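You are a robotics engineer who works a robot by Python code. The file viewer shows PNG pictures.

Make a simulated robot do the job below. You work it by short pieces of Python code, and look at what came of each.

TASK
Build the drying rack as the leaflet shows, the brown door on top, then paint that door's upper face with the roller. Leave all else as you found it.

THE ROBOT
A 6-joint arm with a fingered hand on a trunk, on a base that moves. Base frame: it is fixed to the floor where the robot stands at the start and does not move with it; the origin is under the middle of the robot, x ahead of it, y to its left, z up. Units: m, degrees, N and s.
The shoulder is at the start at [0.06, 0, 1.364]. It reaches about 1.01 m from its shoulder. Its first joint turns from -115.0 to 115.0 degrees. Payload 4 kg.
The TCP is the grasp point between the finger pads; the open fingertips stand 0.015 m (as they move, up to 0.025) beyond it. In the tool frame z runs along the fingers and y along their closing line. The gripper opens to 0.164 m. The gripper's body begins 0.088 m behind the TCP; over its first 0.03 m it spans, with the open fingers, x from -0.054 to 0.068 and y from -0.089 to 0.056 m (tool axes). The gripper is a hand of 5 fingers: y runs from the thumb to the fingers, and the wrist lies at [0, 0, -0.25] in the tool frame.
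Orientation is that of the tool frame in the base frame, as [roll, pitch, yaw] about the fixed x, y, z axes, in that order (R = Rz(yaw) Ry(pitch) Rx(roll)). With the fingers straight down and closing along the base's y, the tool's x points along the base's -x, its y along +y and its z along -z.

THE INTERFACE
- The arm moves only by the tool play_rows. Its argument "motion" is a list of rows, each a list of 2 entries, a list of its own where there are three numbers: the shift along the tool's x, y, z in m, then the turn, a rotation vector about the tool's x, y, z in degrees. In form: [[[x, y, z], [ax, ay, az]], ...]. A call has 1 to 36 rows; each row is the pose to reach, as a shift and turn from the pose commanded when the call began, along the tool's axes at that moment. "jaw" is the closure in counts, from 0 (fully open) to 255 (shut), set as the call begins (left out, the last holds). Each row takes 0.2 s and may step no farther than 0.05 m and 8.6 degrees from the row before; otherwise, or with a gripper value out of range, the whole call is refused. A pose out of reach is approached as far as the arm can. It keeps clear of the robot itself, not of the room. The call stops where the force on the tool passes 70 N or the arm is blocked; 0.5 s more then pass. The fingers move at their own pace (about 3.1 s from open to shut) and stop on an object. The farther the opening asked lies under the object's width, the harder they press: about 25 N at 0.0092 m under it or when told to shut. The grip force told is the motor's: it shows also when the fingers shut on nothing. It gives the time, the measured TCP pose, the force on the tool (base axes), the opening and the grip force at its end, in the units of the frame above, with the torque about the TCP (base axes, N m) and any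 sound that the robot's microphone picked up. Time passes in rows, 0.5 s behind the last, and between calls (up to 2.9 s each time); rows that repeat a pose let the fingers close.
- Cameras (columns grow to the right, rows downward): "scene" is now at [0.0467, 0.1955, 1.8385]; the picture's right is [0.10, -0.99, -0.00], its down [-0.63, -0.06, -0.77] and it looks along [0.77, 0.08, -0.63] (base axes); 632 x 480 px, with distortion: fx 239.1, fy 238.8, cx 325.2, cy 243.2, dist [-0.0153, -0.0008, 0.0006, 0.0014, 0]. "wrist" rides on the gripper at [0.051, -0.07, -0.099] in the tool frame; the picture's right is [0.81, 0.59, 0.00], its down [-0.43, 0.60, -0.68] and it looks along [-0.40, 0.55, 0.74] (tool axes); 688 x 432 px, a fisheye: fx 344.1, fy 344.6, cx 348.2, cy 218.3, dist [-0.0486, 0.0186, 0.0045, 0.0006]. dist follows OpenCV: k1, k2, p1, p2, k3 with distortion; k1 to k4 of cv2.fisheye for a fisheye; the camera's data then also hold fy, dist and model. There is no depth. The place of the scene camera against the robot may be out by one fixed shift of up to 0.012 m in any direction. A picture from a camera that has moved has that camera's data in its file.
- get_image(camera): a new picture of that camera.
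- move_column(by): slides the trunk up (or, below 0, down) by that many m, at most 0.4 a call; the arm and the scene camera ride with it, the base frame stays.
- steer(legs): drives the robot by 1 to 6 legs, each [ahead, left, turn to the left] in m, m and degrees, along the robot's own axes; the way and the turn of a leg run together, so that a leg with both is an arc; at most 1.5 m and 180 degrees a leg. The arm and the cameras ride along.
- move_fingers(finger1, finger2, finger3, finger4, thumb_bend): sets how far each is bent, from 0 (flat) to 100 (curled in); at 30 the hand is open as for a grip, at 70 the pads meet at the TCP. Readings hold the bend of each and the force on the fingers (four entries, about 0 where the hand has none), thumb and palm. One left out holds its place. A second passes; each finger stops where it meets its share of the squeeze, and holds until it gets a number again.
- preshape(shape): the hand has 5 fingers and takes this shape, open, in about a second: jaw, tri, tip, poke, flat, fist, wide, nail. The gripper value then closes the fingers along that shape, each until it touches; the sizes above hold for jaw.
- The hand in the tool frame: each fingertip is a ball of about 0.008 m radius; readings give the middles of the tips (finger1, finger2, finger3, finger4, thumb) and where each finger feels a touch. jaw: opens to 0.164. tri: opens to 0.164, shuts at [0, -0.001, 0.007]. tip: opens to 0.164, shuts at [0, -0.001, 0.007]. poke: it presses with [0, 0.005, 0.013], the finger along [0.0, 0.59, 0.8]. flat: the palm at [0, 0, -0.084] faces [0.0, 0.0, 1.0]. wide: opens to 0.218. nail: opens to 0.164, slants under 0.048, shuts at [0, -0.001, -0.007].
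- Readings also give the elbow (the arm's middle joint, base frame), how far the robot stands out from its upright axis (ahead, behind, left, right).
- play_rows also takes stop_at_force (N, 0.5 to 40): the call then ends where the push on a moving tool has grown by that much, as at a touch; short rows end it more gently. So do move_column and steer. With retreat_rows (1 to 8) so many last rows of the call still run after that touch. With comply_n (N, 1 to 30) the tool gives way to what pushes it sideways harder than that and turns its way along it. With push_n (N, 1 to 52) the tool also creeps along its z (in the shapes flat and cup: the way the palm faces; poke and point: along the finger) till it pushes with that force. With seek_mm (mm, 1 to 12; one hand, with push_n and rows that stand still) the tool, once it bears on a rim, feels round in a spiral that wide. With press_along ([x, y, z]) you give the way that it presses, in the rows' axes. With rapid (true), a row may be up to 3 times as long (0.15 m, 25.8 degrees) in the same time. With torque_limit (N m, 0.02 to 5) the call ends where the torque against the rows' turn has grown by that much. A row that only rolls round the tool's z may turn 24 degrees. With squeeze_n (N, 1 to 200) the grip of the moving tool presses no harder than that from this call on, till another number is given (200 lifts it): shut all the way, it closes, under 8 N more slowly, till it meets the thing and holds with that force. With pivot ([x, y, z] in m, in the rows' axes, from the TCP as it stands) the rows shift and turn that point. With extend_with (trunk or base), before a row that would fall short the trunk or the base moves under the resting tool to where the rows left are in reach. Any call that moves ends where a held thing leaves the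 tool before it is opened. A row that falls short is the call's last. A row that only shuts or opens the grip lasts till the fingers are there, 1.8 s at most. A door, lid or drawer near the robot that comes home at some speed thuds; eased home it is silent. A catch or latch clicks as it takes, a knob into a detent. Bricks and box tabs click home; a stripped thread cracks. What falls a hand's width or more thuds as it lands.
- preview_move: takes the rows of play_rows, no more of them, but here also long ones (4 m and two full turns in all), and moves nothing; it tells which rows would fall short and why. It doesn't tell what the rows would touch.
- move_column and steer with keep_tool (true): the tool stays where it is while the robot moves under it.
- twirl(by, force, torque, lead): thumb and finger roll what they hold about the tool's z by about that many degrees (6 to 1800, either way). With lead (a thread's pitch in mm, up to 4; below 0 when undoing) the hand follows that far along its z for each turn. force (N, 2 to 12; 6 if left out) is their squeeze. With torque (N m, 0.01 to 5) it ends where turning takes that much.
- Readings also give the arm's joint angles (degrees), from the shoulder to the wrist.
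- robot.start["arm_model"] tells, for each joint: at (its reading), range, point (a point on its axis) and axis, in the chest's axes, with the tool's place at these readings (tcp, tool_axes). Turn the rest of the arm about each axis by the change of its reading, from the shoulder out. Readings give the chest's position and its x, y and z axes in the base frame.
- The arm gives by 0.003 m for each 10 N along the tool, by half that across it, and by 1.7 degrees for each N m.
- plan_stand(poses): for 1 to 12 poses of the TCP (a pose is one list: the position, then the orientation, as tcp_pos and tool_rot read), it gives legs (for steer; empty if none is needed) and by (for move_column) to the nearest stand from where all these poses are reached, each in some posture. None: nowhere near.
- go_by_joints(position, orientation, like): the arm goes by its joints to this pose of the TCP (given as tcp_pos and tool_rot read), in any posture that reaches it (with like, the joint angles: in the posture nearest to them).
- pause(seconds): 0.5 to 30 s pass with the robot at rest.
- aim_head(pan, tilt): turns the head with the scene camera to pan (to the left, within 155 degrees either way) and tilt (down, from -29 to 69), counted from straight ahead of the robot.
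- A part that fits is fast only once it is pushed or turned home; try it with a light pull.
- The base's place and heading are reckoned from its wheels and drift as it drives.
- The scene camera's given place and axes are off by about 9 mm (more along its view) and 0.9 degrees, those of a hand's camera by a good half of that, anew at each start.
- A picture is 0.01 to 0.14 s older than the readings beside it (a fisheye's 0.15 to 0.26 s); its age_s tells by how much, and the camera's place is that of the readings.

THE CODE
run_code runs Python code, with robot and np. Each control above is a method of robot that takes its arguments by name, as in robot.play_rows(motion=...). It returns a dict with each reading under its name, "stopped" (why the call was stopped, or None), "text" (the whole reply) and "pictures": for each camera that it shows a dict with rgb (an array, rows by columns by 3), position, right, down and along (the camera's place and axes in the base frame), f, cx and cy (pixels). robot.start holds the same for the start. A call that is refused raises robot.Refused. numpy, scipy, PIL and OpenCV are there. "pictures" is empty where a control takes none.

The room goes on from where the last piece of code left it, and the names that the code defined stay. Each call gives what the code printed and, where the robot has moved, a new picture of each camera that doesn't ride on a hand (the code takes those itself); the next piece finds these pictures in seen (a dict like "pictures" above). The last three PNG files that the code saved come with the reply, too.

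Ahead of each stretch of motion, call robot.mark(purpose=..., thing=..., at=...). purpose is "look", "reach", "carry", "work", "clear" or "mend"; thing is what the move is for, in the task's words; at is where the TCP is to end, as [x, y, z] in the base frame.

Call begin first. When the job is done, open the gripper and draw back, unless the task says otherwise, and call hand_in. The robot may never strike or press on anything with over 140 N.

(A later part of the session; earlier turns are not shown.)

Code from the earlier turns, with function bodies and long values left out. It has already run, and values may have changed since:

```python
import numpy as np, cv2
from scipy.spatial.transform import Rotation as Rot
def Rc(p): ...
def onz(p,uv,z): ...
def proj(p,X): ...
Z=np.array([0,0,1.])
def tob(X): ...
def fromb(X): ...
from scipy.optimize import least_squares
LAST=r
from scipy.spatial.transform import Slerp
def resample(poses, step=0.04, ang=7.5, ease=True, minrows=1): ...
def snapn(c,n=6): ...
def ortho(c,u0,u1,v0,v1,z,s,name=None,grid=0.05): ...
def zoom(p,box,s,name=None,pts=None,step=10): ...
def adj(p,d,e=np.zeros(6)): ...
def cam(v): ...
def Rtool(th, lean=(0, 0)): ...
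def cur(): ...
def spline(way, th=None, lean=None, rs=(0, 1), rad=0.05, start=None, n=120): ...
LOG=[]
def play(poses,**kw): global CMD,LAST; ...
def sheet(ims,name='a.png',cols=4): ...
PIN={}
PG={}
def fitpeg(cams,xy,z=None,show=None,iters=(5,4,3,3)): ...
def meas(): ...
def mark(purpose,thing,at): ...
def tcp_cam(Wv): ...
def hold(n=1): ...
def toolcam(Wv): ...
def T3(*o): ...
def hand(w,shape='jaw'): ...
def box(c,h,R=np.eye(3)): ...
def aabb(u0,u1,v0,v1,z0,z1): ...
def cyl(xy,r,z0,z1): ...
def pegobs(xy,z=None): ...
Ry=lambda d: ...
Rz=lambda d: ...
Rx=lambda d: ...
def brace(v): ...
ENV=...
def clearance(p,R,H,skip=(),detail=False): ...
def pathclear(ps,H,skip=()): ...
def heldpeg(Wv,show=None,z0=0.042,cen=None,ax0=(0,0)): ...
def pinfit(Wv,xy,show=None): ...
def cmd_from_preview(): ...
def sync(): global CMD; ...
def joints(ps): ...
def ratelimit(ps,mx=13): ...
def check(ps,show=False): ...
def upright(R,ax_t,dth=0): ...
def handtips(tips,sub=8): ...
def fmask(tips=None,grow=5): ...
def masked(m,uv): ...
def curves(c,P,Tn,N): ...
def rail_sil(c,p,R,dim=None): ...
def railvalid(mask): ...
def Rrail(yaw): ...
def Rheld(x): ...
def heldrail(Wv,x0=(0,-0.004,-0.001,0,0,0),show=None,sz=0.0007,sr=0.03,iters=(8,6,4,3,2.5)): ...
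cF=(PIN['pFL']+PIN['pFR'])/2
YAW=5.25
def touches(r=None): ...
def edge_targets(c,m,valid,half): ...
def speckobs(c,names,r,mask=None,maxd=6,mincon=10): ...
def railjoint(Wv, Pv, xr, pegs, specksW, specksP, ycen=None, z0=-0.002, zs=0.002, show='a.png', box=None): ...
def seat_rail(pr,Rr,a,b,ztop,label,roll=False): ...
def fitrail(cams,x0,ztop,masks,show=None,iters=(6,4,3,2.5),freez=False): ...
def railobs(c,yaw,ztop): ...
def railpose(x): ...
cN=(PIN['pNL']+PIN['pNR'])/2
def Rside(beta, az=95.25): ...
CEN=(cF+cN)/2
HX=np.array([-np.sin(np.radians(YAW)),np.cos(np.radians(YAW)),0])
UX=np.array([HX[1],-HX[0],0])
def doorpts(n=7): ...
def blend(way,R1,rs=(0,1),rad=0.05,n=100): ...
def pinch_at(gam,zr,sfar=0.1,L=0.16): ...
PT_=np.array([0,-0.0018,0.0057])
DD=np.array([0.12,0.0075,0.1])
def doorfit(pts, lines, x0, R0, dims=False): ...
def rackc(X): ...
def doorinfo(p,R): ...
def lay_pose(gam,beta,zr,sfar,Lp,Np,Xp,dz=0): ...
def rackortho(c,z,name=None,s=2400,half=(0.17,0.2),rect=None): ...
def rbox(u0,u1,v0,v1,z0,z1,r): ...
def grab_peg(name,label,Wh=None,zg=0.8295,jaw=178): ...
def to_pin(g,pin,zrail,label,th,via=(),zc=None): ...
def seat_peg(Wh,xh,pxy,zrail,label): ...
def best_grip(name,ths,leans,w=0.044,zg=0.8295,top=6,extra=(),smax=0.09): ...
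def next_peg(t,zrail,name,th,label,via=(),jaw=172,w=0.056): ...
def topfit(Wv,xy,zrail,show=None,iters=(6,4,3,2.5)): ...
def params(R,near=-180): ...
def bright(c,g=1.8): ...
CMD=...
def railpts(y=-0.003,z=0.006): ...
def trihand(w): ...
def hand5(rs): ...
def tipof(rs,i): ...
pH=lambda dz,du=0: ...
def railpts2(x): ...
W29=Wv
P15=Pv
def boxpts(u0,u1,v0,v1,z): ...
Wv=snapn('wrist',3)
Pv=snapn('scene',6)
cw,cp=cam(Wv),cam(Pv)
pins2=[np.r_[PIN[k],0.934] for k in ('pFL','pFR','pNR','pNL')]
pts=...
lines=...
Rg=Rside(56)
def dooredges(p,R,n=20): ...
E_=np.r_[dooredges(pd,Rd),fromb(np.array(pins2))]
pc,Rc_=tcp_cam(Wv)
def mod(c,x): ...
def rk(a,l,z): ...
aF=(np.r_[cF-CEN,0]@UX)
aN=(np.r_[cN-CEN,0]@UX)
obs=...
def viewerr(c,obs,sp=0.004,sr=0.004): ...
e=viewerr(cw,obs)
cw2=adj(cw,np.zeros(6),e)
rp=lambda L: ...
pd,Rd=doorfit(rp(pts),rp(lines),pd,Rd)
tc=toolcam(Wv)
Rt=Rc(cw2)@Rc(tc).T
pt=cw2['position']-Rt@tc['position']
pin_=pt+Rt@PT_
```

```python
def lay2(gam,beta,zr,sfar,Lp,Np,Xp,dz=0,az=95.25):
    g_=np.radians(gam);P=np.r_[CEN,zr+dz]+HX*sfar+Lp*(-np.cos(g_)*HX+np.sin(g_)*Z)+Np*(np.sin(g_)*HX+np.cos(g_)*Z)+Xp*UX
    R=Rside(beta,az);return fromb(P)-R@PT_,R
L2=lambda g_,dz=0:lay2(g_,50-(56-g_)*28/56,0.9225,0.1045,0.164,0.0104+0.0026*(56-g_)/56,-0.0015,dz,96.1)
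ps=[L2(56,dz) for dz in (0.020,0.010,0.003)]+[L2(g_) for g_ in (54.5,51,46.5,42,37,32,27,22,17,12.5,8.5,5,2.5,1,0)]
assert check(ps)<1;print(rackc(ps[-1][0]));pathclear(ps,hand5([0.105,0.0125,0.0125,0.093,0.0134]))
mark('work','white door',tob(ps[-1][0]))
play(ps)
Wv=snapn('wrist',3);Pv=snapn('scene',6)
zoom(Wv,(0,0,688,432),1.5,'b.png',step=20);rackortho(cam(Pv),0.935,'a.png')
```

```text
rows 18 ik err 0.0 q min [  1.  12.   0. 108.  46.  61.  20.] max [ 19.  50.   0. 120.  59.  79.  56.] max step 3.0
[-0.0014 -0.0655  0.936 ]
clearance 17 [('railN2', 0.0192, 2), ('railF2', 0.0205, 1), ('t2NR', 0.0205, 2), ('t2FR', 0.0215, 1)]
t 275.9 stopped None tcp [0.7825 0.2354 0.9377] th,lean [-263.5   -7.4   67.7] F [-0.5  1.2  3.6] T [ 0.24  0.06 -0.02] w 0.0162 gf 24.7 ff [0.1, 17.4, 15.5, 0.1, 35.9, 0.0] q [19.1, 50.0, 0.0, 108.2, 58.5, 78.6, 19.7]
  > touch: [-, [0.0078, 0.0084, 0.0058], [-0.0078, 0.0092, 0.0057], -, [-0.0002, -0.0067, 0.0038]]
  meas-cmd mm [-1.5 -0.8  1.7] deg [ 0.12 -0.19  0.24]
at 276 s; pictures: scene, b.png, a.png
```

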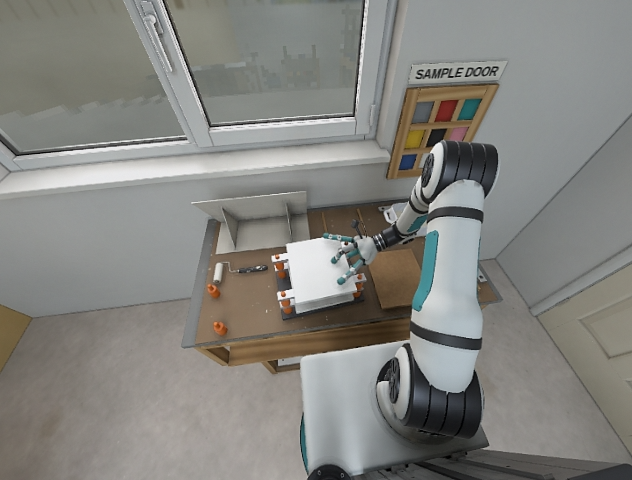

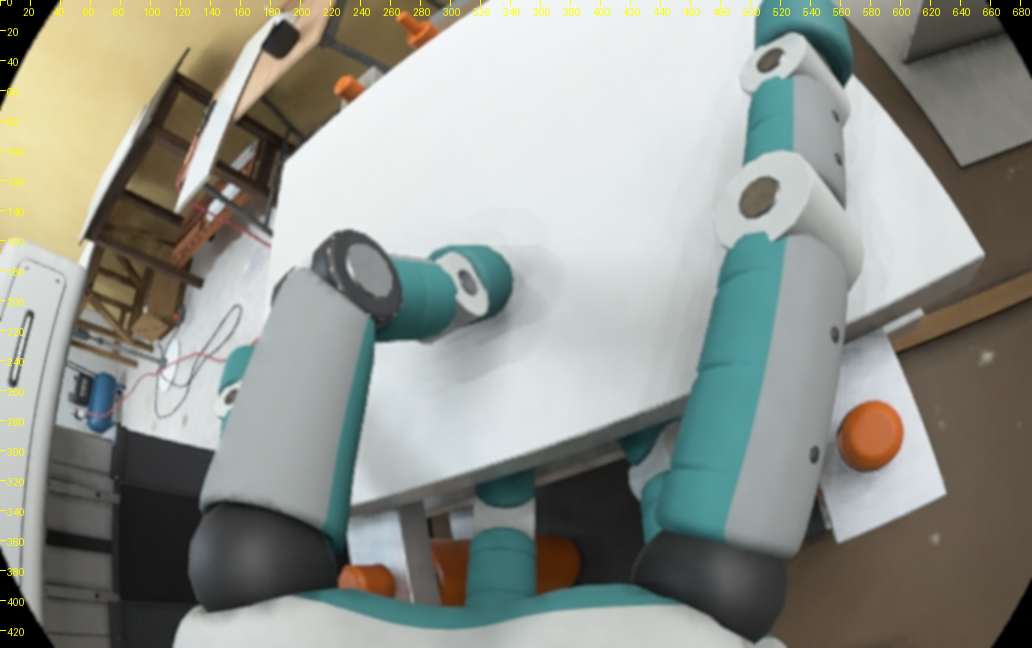

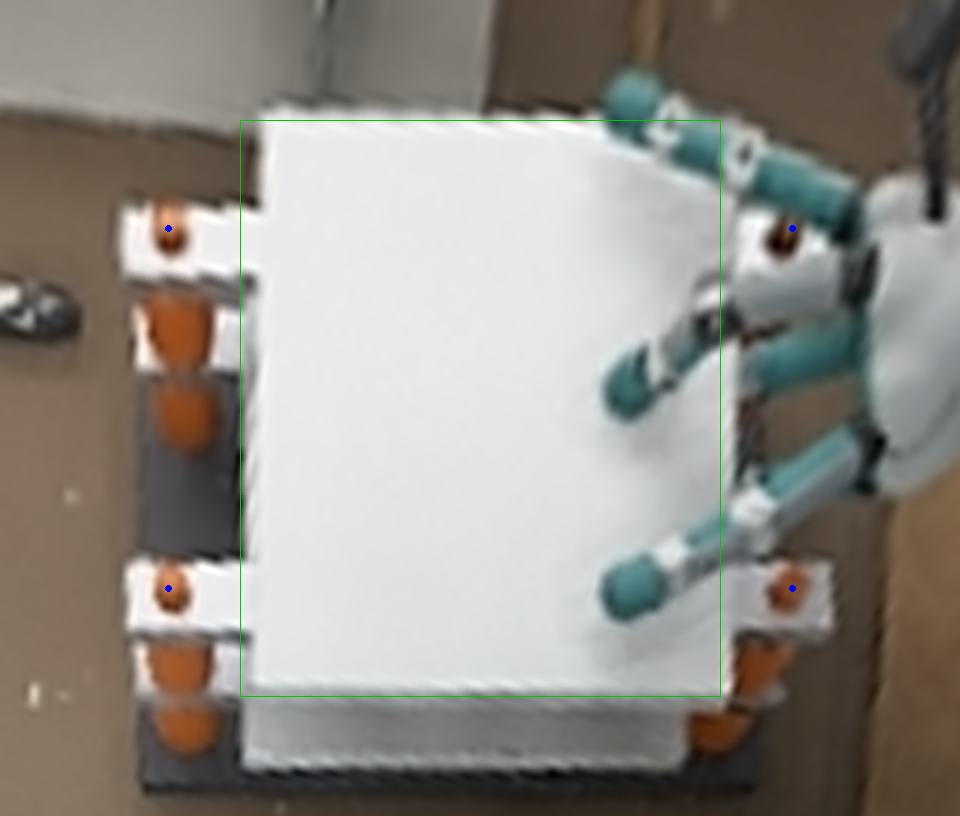

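```python
p0=tob(CMD[0]);Rn=Rz(0.8)@CMD[1]
g=p0+0.007*HX-0.0030*UX+[0,0,0.002]
ps=[(fromb(p0+(g-p0)*t),Slerp([0,1],Rot.from_matrix([CMD[1],Rn]))(t).as_matrix()) for t in (0.35,0.75,1)]
play(ps)
Pv=snapn('scene',6);rackortho(cam(Pv),0.935,'a.png')
```

```text
t 276.9 stopped None tcp [0.78   0.2415 0.938 ] th,lean [-263.3   -8.    67.5] F [ 0.5 -0.8 -1.6] T [ 0.29  0.06 -0.03] w 0.0158 gf 24.9 ff [0.0, 17.8, 16.6, 0.1, 33.0, 0.1] q [18.4, 49.6, 0.0, 109.0, 58.7, 78.2, 19.6]
  > touch: [-, [0.0077, 0.0092, 0.0057], [-0.0078, 0.009, 0.0056], -, [0.0001, -0.0072, 0.005]]
  meas-cmd mm [-0.4 -1.4  0. ] deg [ 0.    0.   -0.16]
at 277 s; pictures: scene, a.png
```

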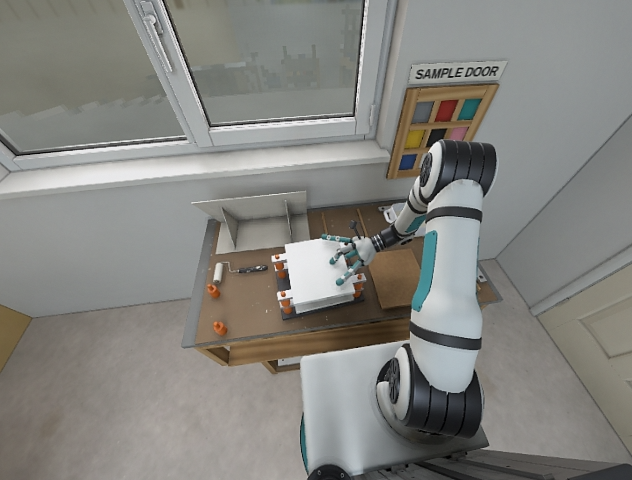

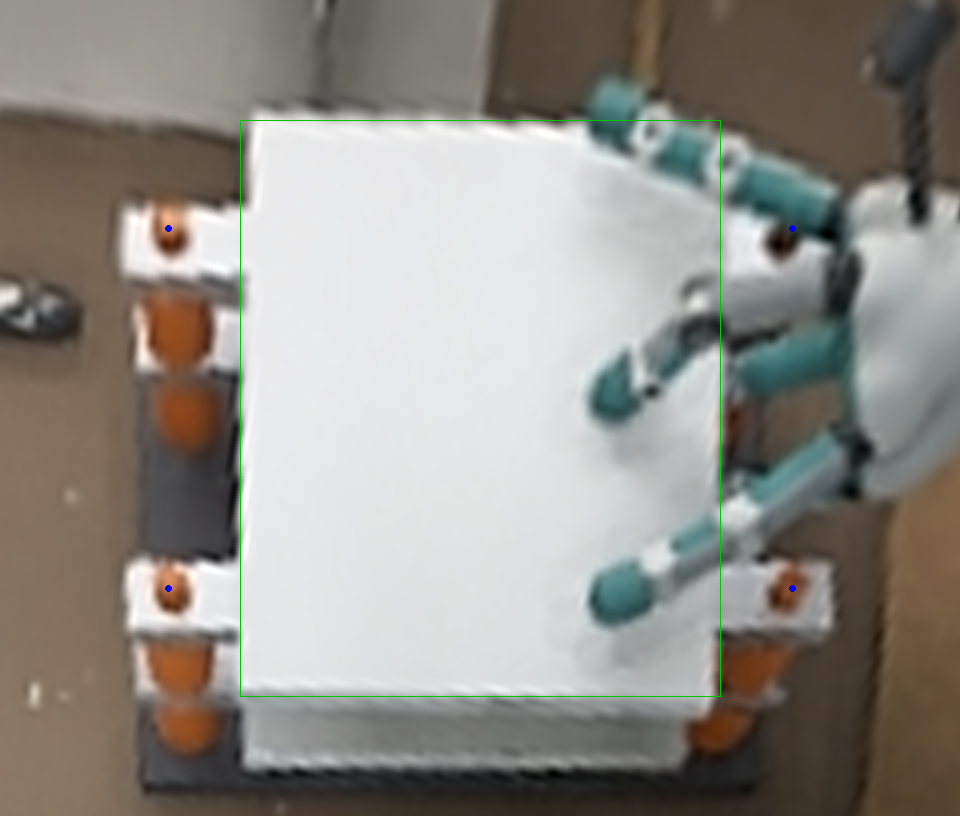

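```python
ENV['door2']=box(np.r_[CEN,0.9275],[0.12,0.1,0.0075],Rz(YAW))
ENV['rail6']=aabb(0.70,1.0,-0.356,-0.326,0.786,0.80)
def best_grip2(name,ths,leans,w=0.044,zg=0.8295,top=6,extra=(),smax=0.09):
    H=hand(w,'tri');o=[]
    for th in ths:
        for ln in leans:
            R=Rtool(th,ln);zt=tob(R[:,2]);g=np.r_[PG[name],zg-0.009]-0.006*zt
            c=min((clearance(fromb(g-s*zt),R,H,(name,'bench')+tuple(extra),True)[0] for s in np.arange(0,smax+0.001,0.015)),key=lambda a:a[1]);o.append((c[1],c[0],th,ln))
    o.sort(key=lambda a:-(a[0]-0.0003*np.hypot(*a[3])));print(name,o[:top]);return o[0]
best_grip2('H',[-180,-190,-170],[(0,0)],zg=0.833)
best_grip2('I',[-180,-200,-160,-220,-140],[(0,0),(5,0),(8,0)])
best_grip2('C',[-180,-200,-160],[(0,0)]);best_grip2('D',[-180,-200,-160,-140],[(0,0)])
print(tob(onz(cam(P15),[(449,228.5)],0.80)),fitpeg([cam(W29)],PG['H']))
```

```text
H [(-0.0014, 'slat3', -190, (0, 0)), (-0.0027, 'slat2', -180, (0, 0)), (-0.0028, 'slat2', -170, (0, 0))]
I [(-0.0089, 'tray', -180, (8, 0)), (-0.0116, 'tray', -180, (5, 0)), (-0.0156, 'tray', -180, (0, 0)), (-0.0137, 'tray', -200, (8, 0)), (-0.0137, 'tray', -160, (8, 0)), (-0.0154, 'tray', -200, (5, 0))]
C [(0.0825, 'D', -160, (0, 0)), (0.0743, 'D', -180, (0, 0)), (0.0684, 'D', -200, (0, 0))]
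D [(0.0076, 'roller', -180, (0, 0)), (0.0017, 'roller', -200, (0, 0)), (0.0017, 'roller', -160, (0, 0)), (0.0004, 'roller', -140, (0, 0))]
[[ 0.9707 -0.3385  0.8   ]] (array([ 0.672 , -0.2406]), np.int64(62), np.float64(0.13))
at 277 s; pictures: none, as the robot has not moved
```

```python
ENV['rail6']=aabb(0.69,0.99,-0.356,-0.325,0.786,0.80)
PG['H']=np.array([0.675,-0.2393])
p0=tob(CMD[0]);R_=CMD[1]
pa=p0+[0,0,-0.004];pb=pa-0.056*HX
ps1=[(fromb(p0+[0,0,-0.002]),R_),(fromb(pa),R_),(fromb(pa),R_),(fromb(pa),R_)]+[(fromb(pa+(pb-pa)*t),R_) for t in (0.2,0.55,1.0)]
hov=np.r_[PG['H'],0.895]
_C=CMD;CMD=ps1[-1]
ps2=resample(blend([pb-0.03*HX+[0,0,0.012],[0.74,-0.03,0.98],hov+[0.005,0.02,0.035],hov],Rtool(-180),rs=(0.08,0.92),rad=0.06),step=0.04,ease=False)
CMD=_C
ps=ratelimit(ps1+ps2);check(ps,True)
Ht=hand(0.04,'tri')
for p,R in ps: print(tob(p).round(3),clearance(p,R,Ht,(),True)[:2])
```

```text
rows 23 ik err 23.7 q min [ 18.  32.   0.  95.  -0.  36. -52.] max [ 51.  52.   0. 109.  59.  81.  21.] max step 8.0
[[ 18.  50.   0. 109.  59.  78.  20.]
 [ 18.  50.   0. 108.  59.  78.  20.]
 [ 18.  50.   0. 108.  59.  78.  20.]
 [ 18.  50.   0. 108.  59.  78.  20.]
 [ 18.  50.   0. 108.  59.  78.  20.]
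 [ 19.  51.   0. 107.  58.  79.  20.]
 [ 21.  51.   0. 106.  56.  80.  20.]
 [ 24.  52.   0. 104.  53.  81.  21.]
 [ 27.  50.   0. 104.  50.  81.  21.]
 [ 30.  48.   0. 103.  44.  81.  18.]
 [ 32.  46.   0. 101.  38.  81.  15.]
 [ 33.  45.   0. 100.  32.  81.  11.]
 [ 33.  44.   0.  98.  27.  81.   7.]
 [ 34.  42.   0.  97.  23.  81.   3.]
 [ 35.  42.   0.  95.  18.  81.  -1.]
 [ 35.  40.   0.  96.  14.  78.  -6.]
 [ 36.  38.   0.  98.  11.  74. -11.]
 [ 37.  36.   0. 100.   8.  69. -16.]
 [ 38.  35.   0. 102.   5.  64. -21.]
 [ 40.  33.   0. 105.   3.  58. -27.]
 [ 42.  32.   0. 107.   1.  51. -33.]
 [ 45.  32.   0. 109.  -0.  45. -41.]
 [ 49.  33.   0. 109.   0.  38. -49.]
 [ 51.  38.   0. 106.   0.  36. -52.]]
[0.78  0.243 0.936] [('door2', 0.0034, 1), ('railN2', 0.0092, 2)]
[0.78  0.243 0.934] [('door2', 0.0054, 1), ('railN2', 0.0094, 2)]
[0.78  0.243 0.934] [('door2', 0.0054, 1), ('railN2', 0.0094, 2)]
[0.78  0.243 0.934] [('door2', 0.0054, 1), ('railN2', 0.0094, 2)]
[0.781 0.232 0.934] [('door2', 0.0054, 1), ('t2NR', 0.0077, 2)]
[0.783 0.212 0.934] [('door2', 0.0054, 1), ('railN2', 0.0094, 2)]
[0.786 0.187 0.934] [('door2', 0.0139, 4), ('railN2', 0.0162, 2)]
[0.784 0.15  0.946] [('railN2', 0.0238, 2), ('t2NR', 0.0306, 2)]
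[0.777 0.112 0.954] [('railN2', 0.0439, 2), ('t2NR', 0.0549, 2)]
[0.769 0.081 0.96 ] [('railN2', 0.0733, 4), ('t2NR', 0.0776, 4)]
[0.762 0.055 0.965] [('railN2', 0.0903, 4), ('t2NR', 0.0954, 4)]
[0.756 0.031 0.969] [('railN2', 0.1096, 4), ('t2FR', 0.1134, 0)]
[0.75  0.008 0.972] [('brown', 0.1178, 2), ('railF2', 0.1268, 0)]
[ 0.744 -0.014  0.974] [('brown', 0.1206, 2), ('railF2', 0.1397, 0)]
[ 0.737 -0.036  0.973] [('brown', 0.1218, 2), ('railN2', 0.1418, 0)]
[ 0.731 -0.058  0.971] [('brown', 0.1215, 2), ('railN2', 0.1416, 0)]
[ 0.724 -0.079  0.967] [('brown', 0.1196, 2), ('H', 0.1219, 3)]
[ 0.717 -0.101  0.961] [('H', 0.1046, 3), ('brown', 0.1176, 2)]
[ 0.71  -0.125  0.955] [('H', 0.0931, 3), ('slat1', 0.1171, 2)]
[ 0.702 -0.15   0.948] [('H', 0.0891, 3), ('slat1', 0.1095, 2)]
[ 0.692 -0.18   0.94 ] [('H', 0.0771, 2), ('slat2', 0.104, 2)]
[ 0.682 -0.214  0.924] [('H', 0.0555, 2), ('slat1', 0.0914, 1)]
[ 0.675 -0.239  0.895] [('H', 0.03, 4), ('slat2', 0.0623, 1)]
at 277 s; pictures: none, as the robot has not moved
```

```python
Rb=lambda b:Rside(b,96.9)
ps1=[(fromb(p0+[0,0,-0.002]),R_),(fromb(pa),R_),(fromb(pa),R_),(fromb(pa),R_)]+[(fromb(pa+(pb-pa)*t),Rb(b)) for t,b in ((0.2,22.5),(0.55,24),(1.0,28))]
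_C=CMD;CMD=ps1[-1]
d=blend([pb-0.03*HX+[0,0,0.012],[0.74,-0.03,0.98],hov+[0.005,0.02,0.035],hov],Rtool(-180),rs=(0.08,0.92),rad=0.06)
CMD=_C
sl=Slerp([0,0.35,0.92,1],Rot.from_matrix([Rb(28),Rtool(-245,(-3,33)),Rtool(-180),Rtool(-180)]))
d=[(p,sl(t).as_matrix()) for (p,_),t in zip(d,np.linspace(0,1,len(d)))]
ps2=resample(d,step=0.04,ease=False);ps2=ps2[:-1]+[((ps2[-2][0]+2*ps2[-1][0])/3,ps2[-1][1]),ps2[-1]]
ps=ratelimit(ps1+ps2);e_=check(ps);cl=pathclear(ps,Ht)
assert e_<1 and cl>0.003
mark('clear','white door',pb)
play(ps[:9],jaw=190)
mark('reach','spacer',np.r_[PG['H'],0.8525])
play(ps[9:],jaw=196)
Wh=snapn('wrist',3);Pv=snapn('scene',6);SH=[None];print(fitpeg([cam(Wh)],PG['H'],z=0.789,iters=(8,6,4,3),show=SH),tob(tcp_cam(Wh)[0]))
zoom(Wh,(0,0,688,432),1.5,'b.png',step=20);rackortho(cam(Pv),0.935,'a.png')
```

```text
rows 24 ik err 0.0 q min [ 18.  31.   0. 106.   0.  36. -52.] max [ 51.  50.   0. 111.  59.  79.  22.] max step 8.0
clearance 0 [('door2', 0.0034, 1), ('railN2', 0.0092, 2), ('t2NR', 0.0098, 2), ('railF2', 0.0146, 1)]
t 279.8 stopped None tcp [0.7789 0.1215 0.9504] th,lean [-255.1   -7.    49.5] F [-0.  -0.5 -0.7] T [0.05 0.02 0.02] w 0.0422 gf 0.1 ff [0.1, 0.1, 0.1, 0.1, 0.1, 0.1] q [26.8, 41.0, 0.0, 107.1, 41.2, 71.8, 20.1]
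  meas-cmd mm [-0.1 -1.3 -1.6] deg [-0.07  0.16  0.05]
t 284.0 stopped None tcp [ 0.6759 -0.2392  0.8951] th,lean [-180.    -0.     0.2] F [-0.2  0.8  0.1] T [-0.01 -0.02  0.04] w 0.0365 gf 0.1 ff [0.0, 0.0, 0.1, 0.0, 0.0, 0.1] q [51.1, 37.8, 0.0, 106.2, 0.1, 35.9, -51.6]
  meas-cmd mm [0.9 0.1 0.1] deg [0.2  0.   0.04]
(array([ 0.6742, -0.2397]), np.int64(62), np.float64(0.24)) [ 0.677  -0.2398  0.8941]
at 284 s; pictures: scene, b.png, a.png
```

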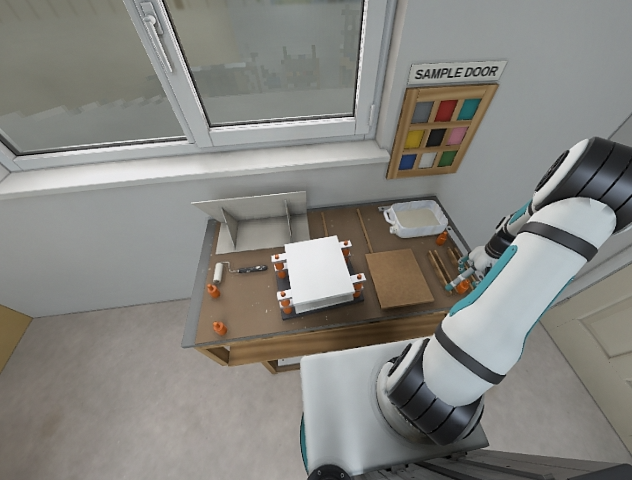

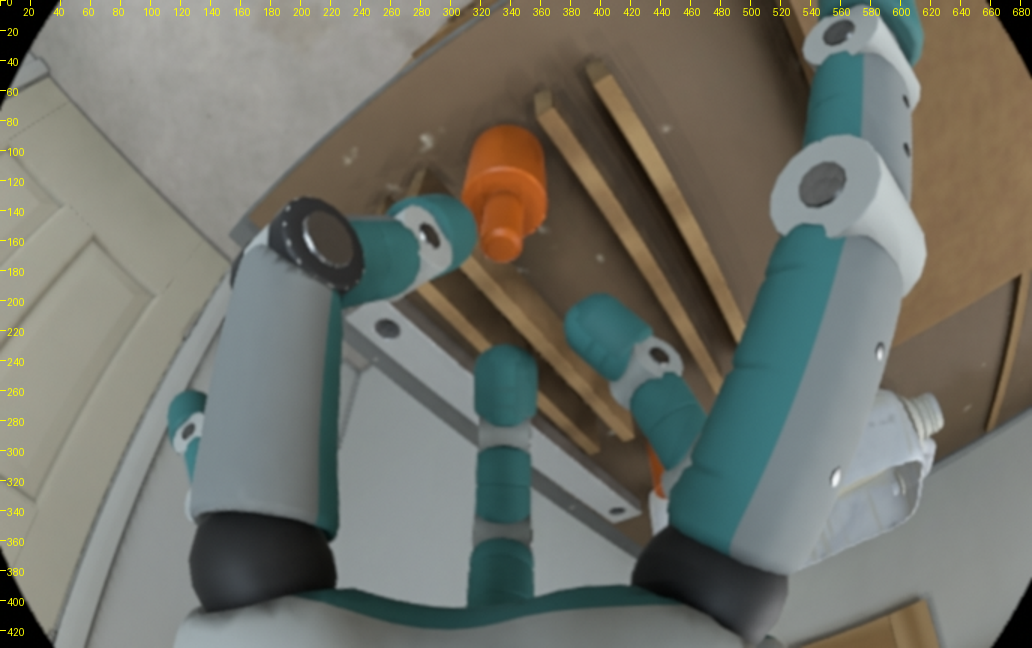

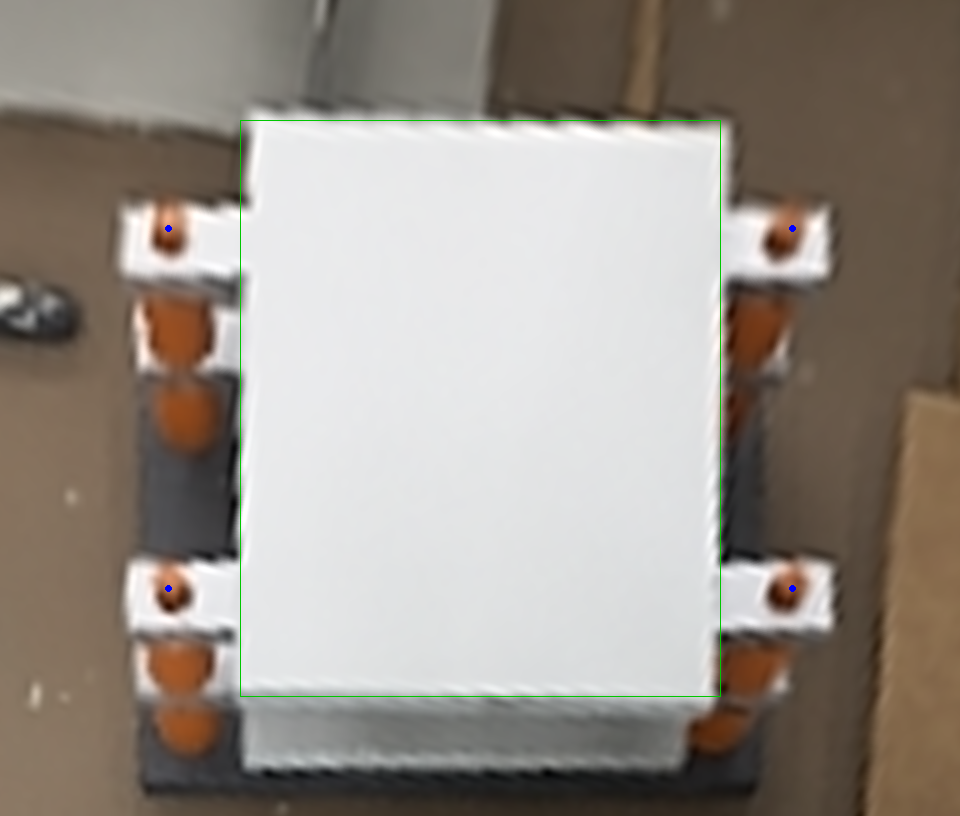

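```python
W30=Wh;c=cam(Wh)
print('rail6 holes',tob(onz(c,[(257.7,218.5),(411,340)],0.803)),fitrail([c],(0.84,-0.34,-90),0.803,[fmask(grow=7)],iters=(8,6,4,3)))
def grab_pin(name,Wh,zg=0.8530):
    pc,Rc_=tcp_cam(Wh)
    xy,n_,rms=fitpeg([cam(Wh)],PG[name],z=0.7885,iters=(8,6,4,3));print('peg',xy,n_,rms)
    assert n_>25 and rms<0.6 and np.linalg.norm(xy-PG[name])<0.008
    d=xy-tob(pc+Rc_@np.array([0,-0.001,0]))[:2]
    g=np.r_[tob(CMD[0])[:2]+d,zg];mark('reach','spacer',g)
    ps=resample(spline([np.r_[g[:2],zg+0.025],g]),step=0.018);assert check(ps)<1
    play(ps)
    assert np.linalg.norm(LAST['force'])<4
    play(hold(1),jaw=255);print(LAST['fingertips'])
    ENV.pop(name,None);return g
g=grab_pin('H',Wh)
Wv=snapn('wrist',3);zoom(Wv,(140,0,540,300),2.6,'a.png',step=20)
```

```text
rail6 holes [[ 0.7093 -0.3424  0.803 ]
 [ 0.9611 -0.3364  0.803 ]] (array([  0.8392,  -0.3394, -88.6124,   0.803 ]), 62, np.float64(0.16))
peg [ 0.6743 -0.2398] 62 0.24
rows 4 ik err 0.0 q min [ 51.  38.   0. 105.  -0.  32. -51.] max [ 51.  43.   0. 106.  -0.  36. -51.] max step 2.0
t 285.3 stopped None tcp [ 0.6728 -0.2389  0.8525] th,lean [-180.    -0.     0.2] F [-0.1 -0.5 -0.1] T [ 0.01 -0.01  0.02] w 0.0365 gf 0.1 ff [0.1, 0.0, 0.0, 0.0, 0.0, 0.0] q [51.2, 43.0, 0.0, 105.2, 0.1, 31.7, -51.7]
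  meas-cmd mm [-0.5  0.4 -0.5] deg [0.2  0.   0.04]
t 287.0 stopped None tcp [ 0.6727 -0.2387  0.8525] th,lean [-180.    -0.     0.2] F [-0.6  0.7 -0.1] T [-0.02 -0.03  0.  ] w 0.0118 gf 24.6 ff [0.0, 13.4, 13.8, 0.0, 22.2, 0.0] q [51.2, 43.0, 0.0, 105.3, 0.1, 31.6, -51.7]
  > mean force: [0.03, 0.19, 0.09]
  > touch: [-, [0.0021, 0.0051, 0.0045], [-0.0053, 0.0059, 0.0053], -, [0.0, -0.0075, 0.0051]]
  meas-cmd mm [-0.6  0.5 -0.5] deg [0.2  0.   0.04]
[[0.1048, -0.0339, -0.0038], [0.0065, 0.0089, 0.0051], [-0.0076, 0.0096, 0.0054], [-0.1044, -0.0346, -0.003], [0.0004, -0.0127, 0.0049]]
at 287 s; pictures: scene, a.png
```

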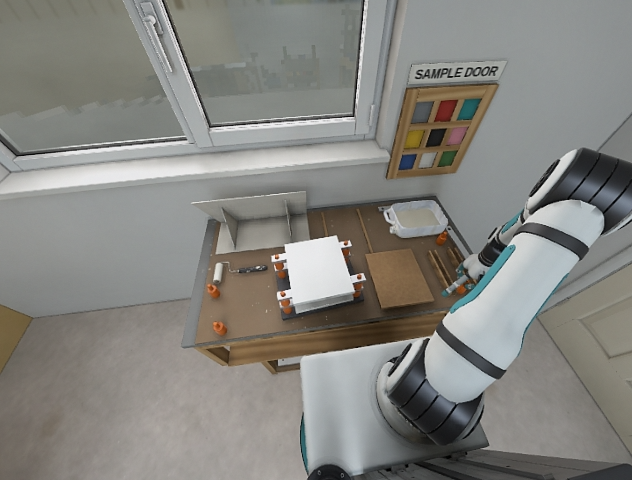

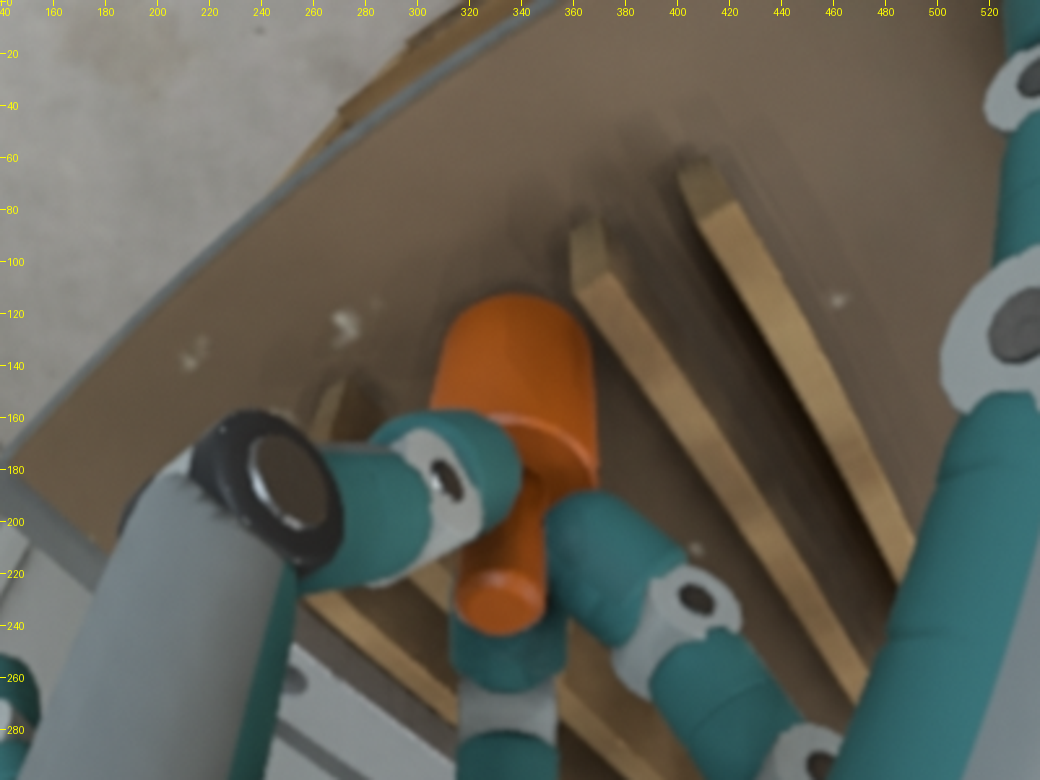

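```python
ENV['rail6']=railobs([0.838,-0.3394],-88.6,0.800)
def to_pin2(g,pin,zrail,th,via=(),off=(0.005,-0.007),z0=0.0635):
    zh=zrail+z0+0.046;zc=zh+0.012;hv=np.array(pin)+off
    mark('carry','spacer',np.r_[pin,zrail+z0])
    ps=resample(spline([np.r_[g[:2],zc]]+[np.r_[v,zc] for v in via]+[np.r_[hv,zc],np.r_[hv,zh]],rad=0.07,th=th,lean=(0,0),rs=(0.25,0.85)),step=0.04);ps=ratelimit(ps)
    assert check(ps)<1
    Hh=np.r_[hand5([0.095,0.013,0.013,0.095,0.013]),[[0,0,z0-0.012,0.0157,9]]];assert pathclear(ps[2:],Hh,('bench',))>0.004;play(ps)
    Wh=snapn('wrist',3);SH=[None];xh=heldpeg(Wh,SH,z0=z0,cen=np.array([0,-0.001]));pf=topfit(Wh,pin,zrail+0.002,SH);print(pf,tob(tcp_cam(Wh)[0]))
    SH.append(zoom(Wh,(190,0,490,300),1.33,None,None,40));sheet(SH,cols=3);return Wh,xh,pf
Wh,xh,pf=to_pin2(g,PIN['pNR'],0.920,-180)
```

```text
rows 16 ik err 0.0 q min [  1.   2.   0. 105.  -0.  32. -51.] max [ 51.  43.   0. 133.  -0.  50.  -1.] max step 6.0
clearance 13 [('t2NR', 0.0284, 9), ('door2', 0.0416, 9), ('railN2', 0.0423, 9), ('onpNR', 0.0873, 9)]
t 291.4 stopped None tcp [0.7213 0.1566 1.0295] th,lean [-180.    -0.     0.1] F [ 0.1  0.7 -1.1] T [ 0.02 -0.   -0.02] w 0.0119 gf 25.4 ff [0.0, 12.7, 14.1, 0.1, 21.9, 0.0] q [1.0, 3.4, 0.0, 132.8, 0.0, 43.8, -1.4]
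  > touch: [-, [0.0038, 0.0049, 0.0053], [-0.0049, 0.0069, 0.0059], -, [0.0003, -0.0074, 0.0048]]
  meas-cmd mm [-0.3 -1.2  0. ] deg [0.1  0.   0.04]
held base [ 0.2865 -0.2983 61.9075] tilt deg [-0.3582 -0.2802] centre at tips [-0.063  -0.5717] by tips [ 0. -1.] dr 0.64 52 0.15
(array([0.7173, 0.1655]), np.int64(62), np.float64(0.2831393284435052)) [0.7228 0.157  1.0288]
at 291 s; pictures: scene, a.png
```

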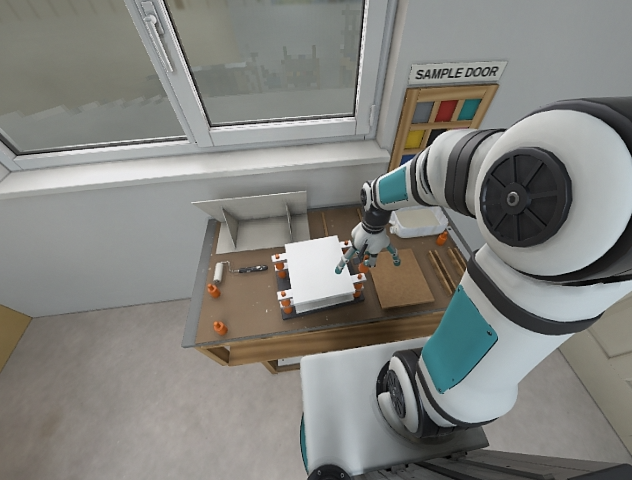

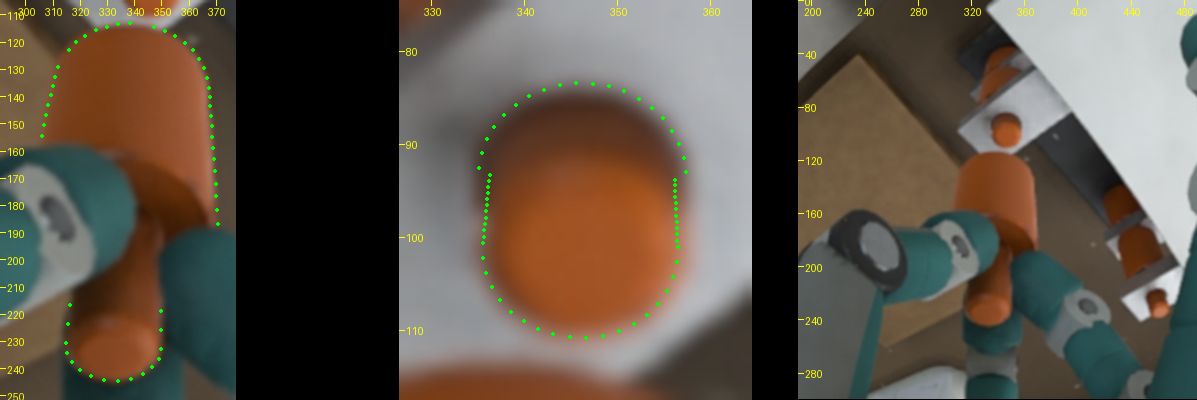

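```python
def seat_peg2(Wh,xh,pxy,zrail):
    zseat=zrail+xh[2]+0.0035
    pc,Rc_=tcp_cam(Wh);d=pxy-tob(pc+Rc_@xh[:3])[:2];t=tob(CMD[0])[:2]+d;print('shift',d*1000,'zseat',zseat)
    assert np.linalg.norm(d)<0.015
    mark('work','spacer',np.r_[t,zseat]);R_=CMD[1]
    ps=resample(spline([np.r_[t,zseat+0.03],np.r_[t,zseat+0.018]]),step=0.012)+[(fromb(np.r_[t,zseat+dz]),R_) for dz in (0.014,0.010,0.006,0.002,-0.001,-0.003)]
    assert check(ps)<1;r=play(ps,stop_at_force=14)
    if r['stopped']: sync();globals()['CMD']=(CMD[0],R_)
    print('above seat mm',round((meas()[0][2]-zseat)*1000,1))
    return t,meas()[0][2]-zseat
t,e=seat_peg2(Wh,xh,pf[0],0.920)
Wv=snapn('wrist',2);zoom(Wv,(190,0,490,300),2.6,'a.png',step=20)
```

```text
shift [-5.2468  8.2363] zseat 0.9854074626053292
rows 10 ik err 0.0 q min [ -0.   4.   0. 132.   0.  36.  -1.] max [  1.  10.   0. 135.   0.  43.  -0.] max step 2.0
t 294.6 stopped stopped in row 10: the force on the tool changed by as much as was asked; the commanded pose now lies on the row's line, as far along as the tool got tcp [0.7168 0.1649 0.9888] th,lean [-180.    -0.     0.1] F [-0.2  1.6  1.4] T [ 0.01  0.02 -0.03] w 0.0122 gf 25.6 ff [0.0, 13.5, 15.6, 0.0, 24.9, 0.1] q [-0.5, 8.2, 0.0, 134.8, -0.1, 36.9, 0.2]
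  > touch: [-, [0.0024, 0.0047, 0.0046], [-0.0047, 0.0049, 0.0051], -, [0.0005, -0.0073, 0.0053]]
  > stopped in row 10: the force on the tool changed by as much as was asked; the commanded pose now lies on the row's line, as far along as the tool got
sync [-0.4  0.7 -1.1]
above seat mm 3.4
at 295 s; pictures: scene, a.png
```

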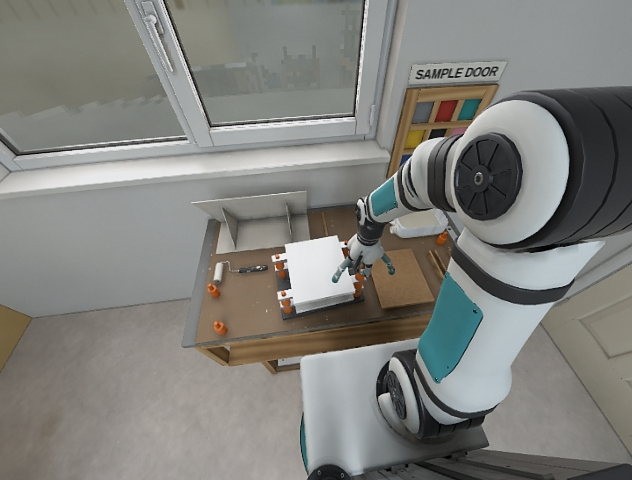

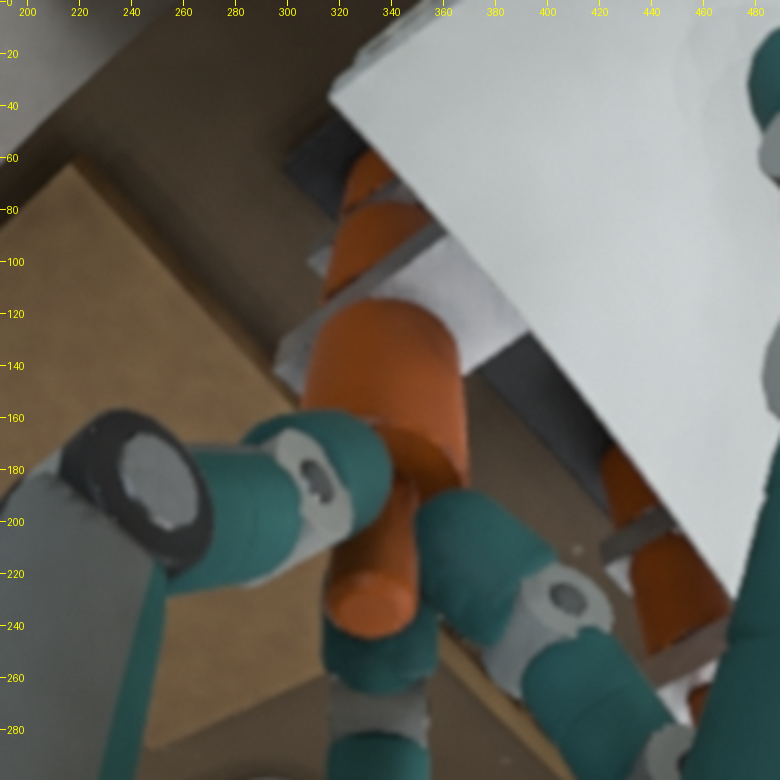

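```python
ENV['t3NR']=pegobs(PIN['pNR'],0.920)
def next_pin(name,th,via=(),zc=1.035,zh=0.895):
    mark('clear','spacer',tob(CMD[0])+[0,0,0.04])
    p,R=cur();t=tob(p)[:2]
    ps=[(p+[0,0,0.001],R)]*2+resample(spline([np.r_[t,zc+0.01]]+[np.array(v) for v in via]+[np.r_[PG[name],zh+0.06],np.r_[PG[name],zh]],th=th,lean=(0,0),rad=0.03,rs=(0.2,0.75)),step=0.04)
    ps=ratelimit(ps);assert check(ps)<1;assert pathclear(ps[3:],hand(0.036,'tri'))>0.003
    play(ps[:4],jaw=196)
    mark('reach','spacer',np.r_[PG[name],0.853])
    play(ps[4:])
    Wh=snapn('wrist',3);print(fitpeg([cam(Wh)],PG[name],z=0.7885,iters=(8,6,4,3)),tob(tcp_cam(Wh)[0]));return Wh
print(clearance(fromb(np.r_[PG['I'],0.850]),Rtool(-180),hand(0.036,'tri'),('I',),True))
Wh=next_pin('I',-180,via=[(0.77,0.04,1.04)])
Pv=snapn('scene',6);print(fitpeg([cam(Pv)],PIN['pNR'],z=0.920))
zoom(Wh,(0,0,688,432),1.5,'b.png',step=20);zoom(Pv,(255,215,395,325),7,'a.png')
```

```text
[('tray', -0.0014, 1), ('slat3', 0.0278, 4), ('slat4', 0.0355, 4), ('slat1', 0.0431, 0)]
rows 18 ik err 0.0 q min [ -0.   3.   0.  55.   0.  37. -38.] max [ 38.  65.   0. 135.   0.  63.  -0.] max step 10.0
clearance 14 [('tray', 0.0224, 1), ('I', 0.027, 4), ('slat3', 0.0667, 4), ('slat4', 0.0708, 4)]
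t 295.9 stopped None tcp [0.724  0.15   1.0424] th,lean [-180.     0.1    0.1] F [-0.7 -0.9 -0.1] T [-0.03 -0.01 -0.01] w 0.0367 gf 0.0 ff [0.1, 0.0, 0.0, 0.0, 0.0, 0.1] q [2.0, 2.2, 0.0, 132.0, 0.0, 45.6, -2.5]
  > heard: thud
  meas-cmd mm [ 1.1 -0.4  0.2] deg [ 0.1  -0.1   0.04]
t 300.2 stopped None tcp [ 0.9094 -0.2687  0.8933] th,lean [-180.     0.1    0.2] F [-0.3  0.7 -0.6] T [0.01 0.04 0.01] w 0.0378 gf 0.1 ff [0.0, 0.0, 0.0, 0.0, 0.0, 0.0] q [37.6, 63.9, 0.0, 56.4, 0.1, 59.5, -38.0]
  meas-cmd mm [ 0.6  0.3 -1.7] deg [ 0.2  -0.1   0.04]
(array([ 0.9093, -0.2687]), np.int64(59), np.float64(0.27)) [ 0.9097 -0.2689  0.8928]
(array([0.3388, 0.3507]), np.int64(0), np.float64(nan))
at 300 s; pictures: scene, b.png, a.png
```

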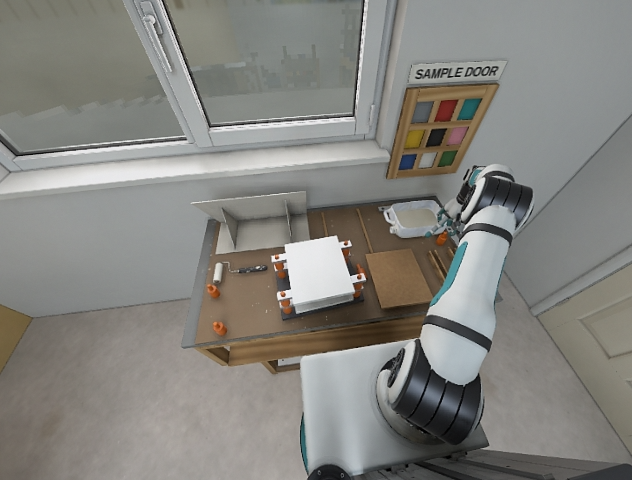

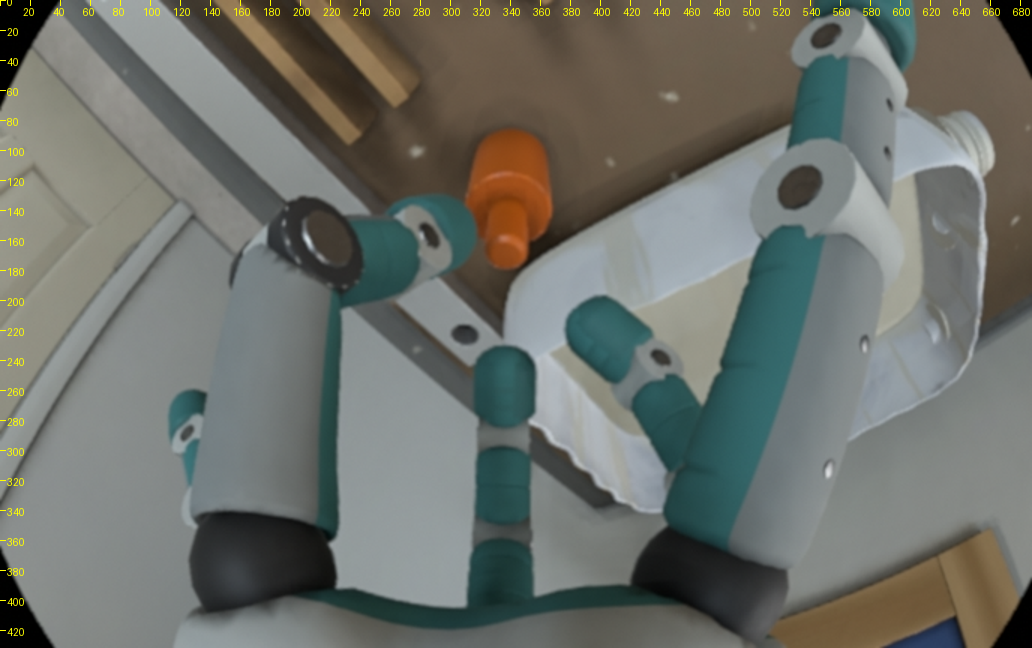

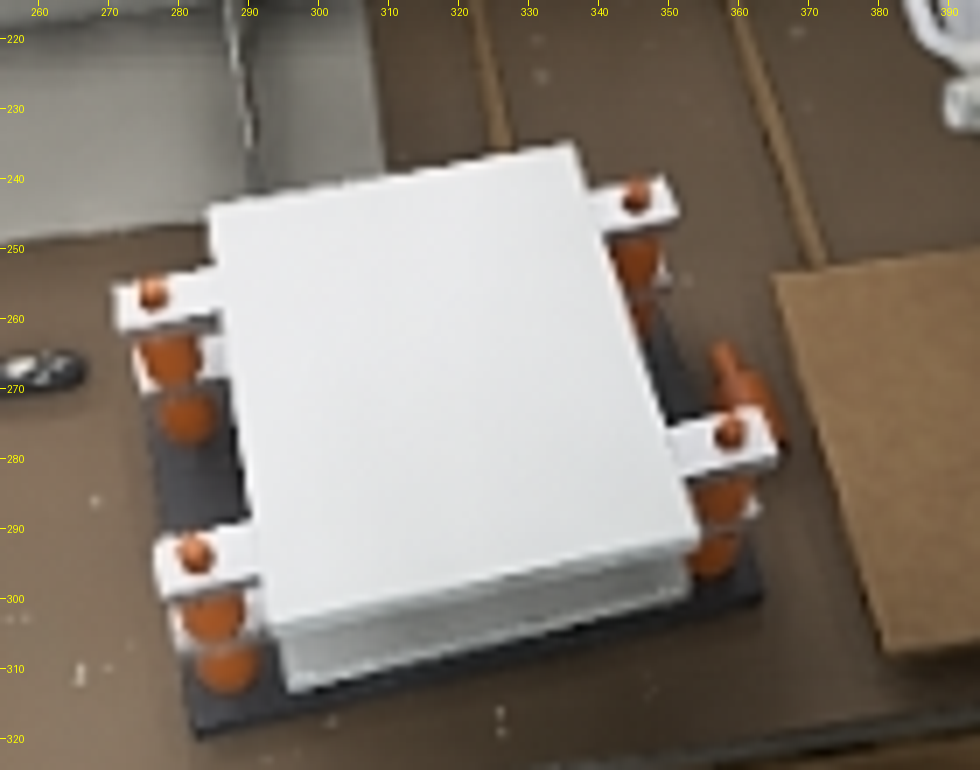

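```python
ENV.pop('t3NR');P16=Pv;W31=Wh
print(LAST['fingertips'])
print(clearance(fromb(np.r_[PG['I']+[0.001,0],0.851]),Rtool(-180),hand5([0.1187,0.027,0.027,0.1187,0.026]),('I',),True))
cp=cam(Pv);print(tob(onz(cp,[(357.3,263.8),(360,268.5),(365,277)],0.8015)))
ortho(cp,0.66,0.98,-0.02,0.26,0.8015,3000,'a.png',grid=0.02)
c=cam(Wh);print('rim',tob(onz(c,[(356,240),(380,225),(420,207),(480,181)],0.863)).round(4))
```

```text
[[0.1115, -0.0365, -0.0102], [0.0157, 0.0222, 0.006], [-0.0165, 0.0222, 0.0071], [-0.1127, -0.0364, -0.0108], [0.0, -0.0269, 0.0068]]
[('tray', -0.0002, 1), ('slat3', 0.0292, 4), ('slat4', 0.0367, 4), ('slat1', 0.0443, 0)]
[[0.8477 0.1269 0.8015]
 [0.8238 0.1214 0.8015]
 [0.7822 0.1114 0.8015]]
rim [[ 0.9523 -0.2868  0.863 ]
 [ 0.9501 -0.2698  0.863 ]
 [ 0.951  -0.2461  0.863 ]
 [ 0.9533 -0.2121  0.863 ]]
at 300 s; pictures: a.png
```

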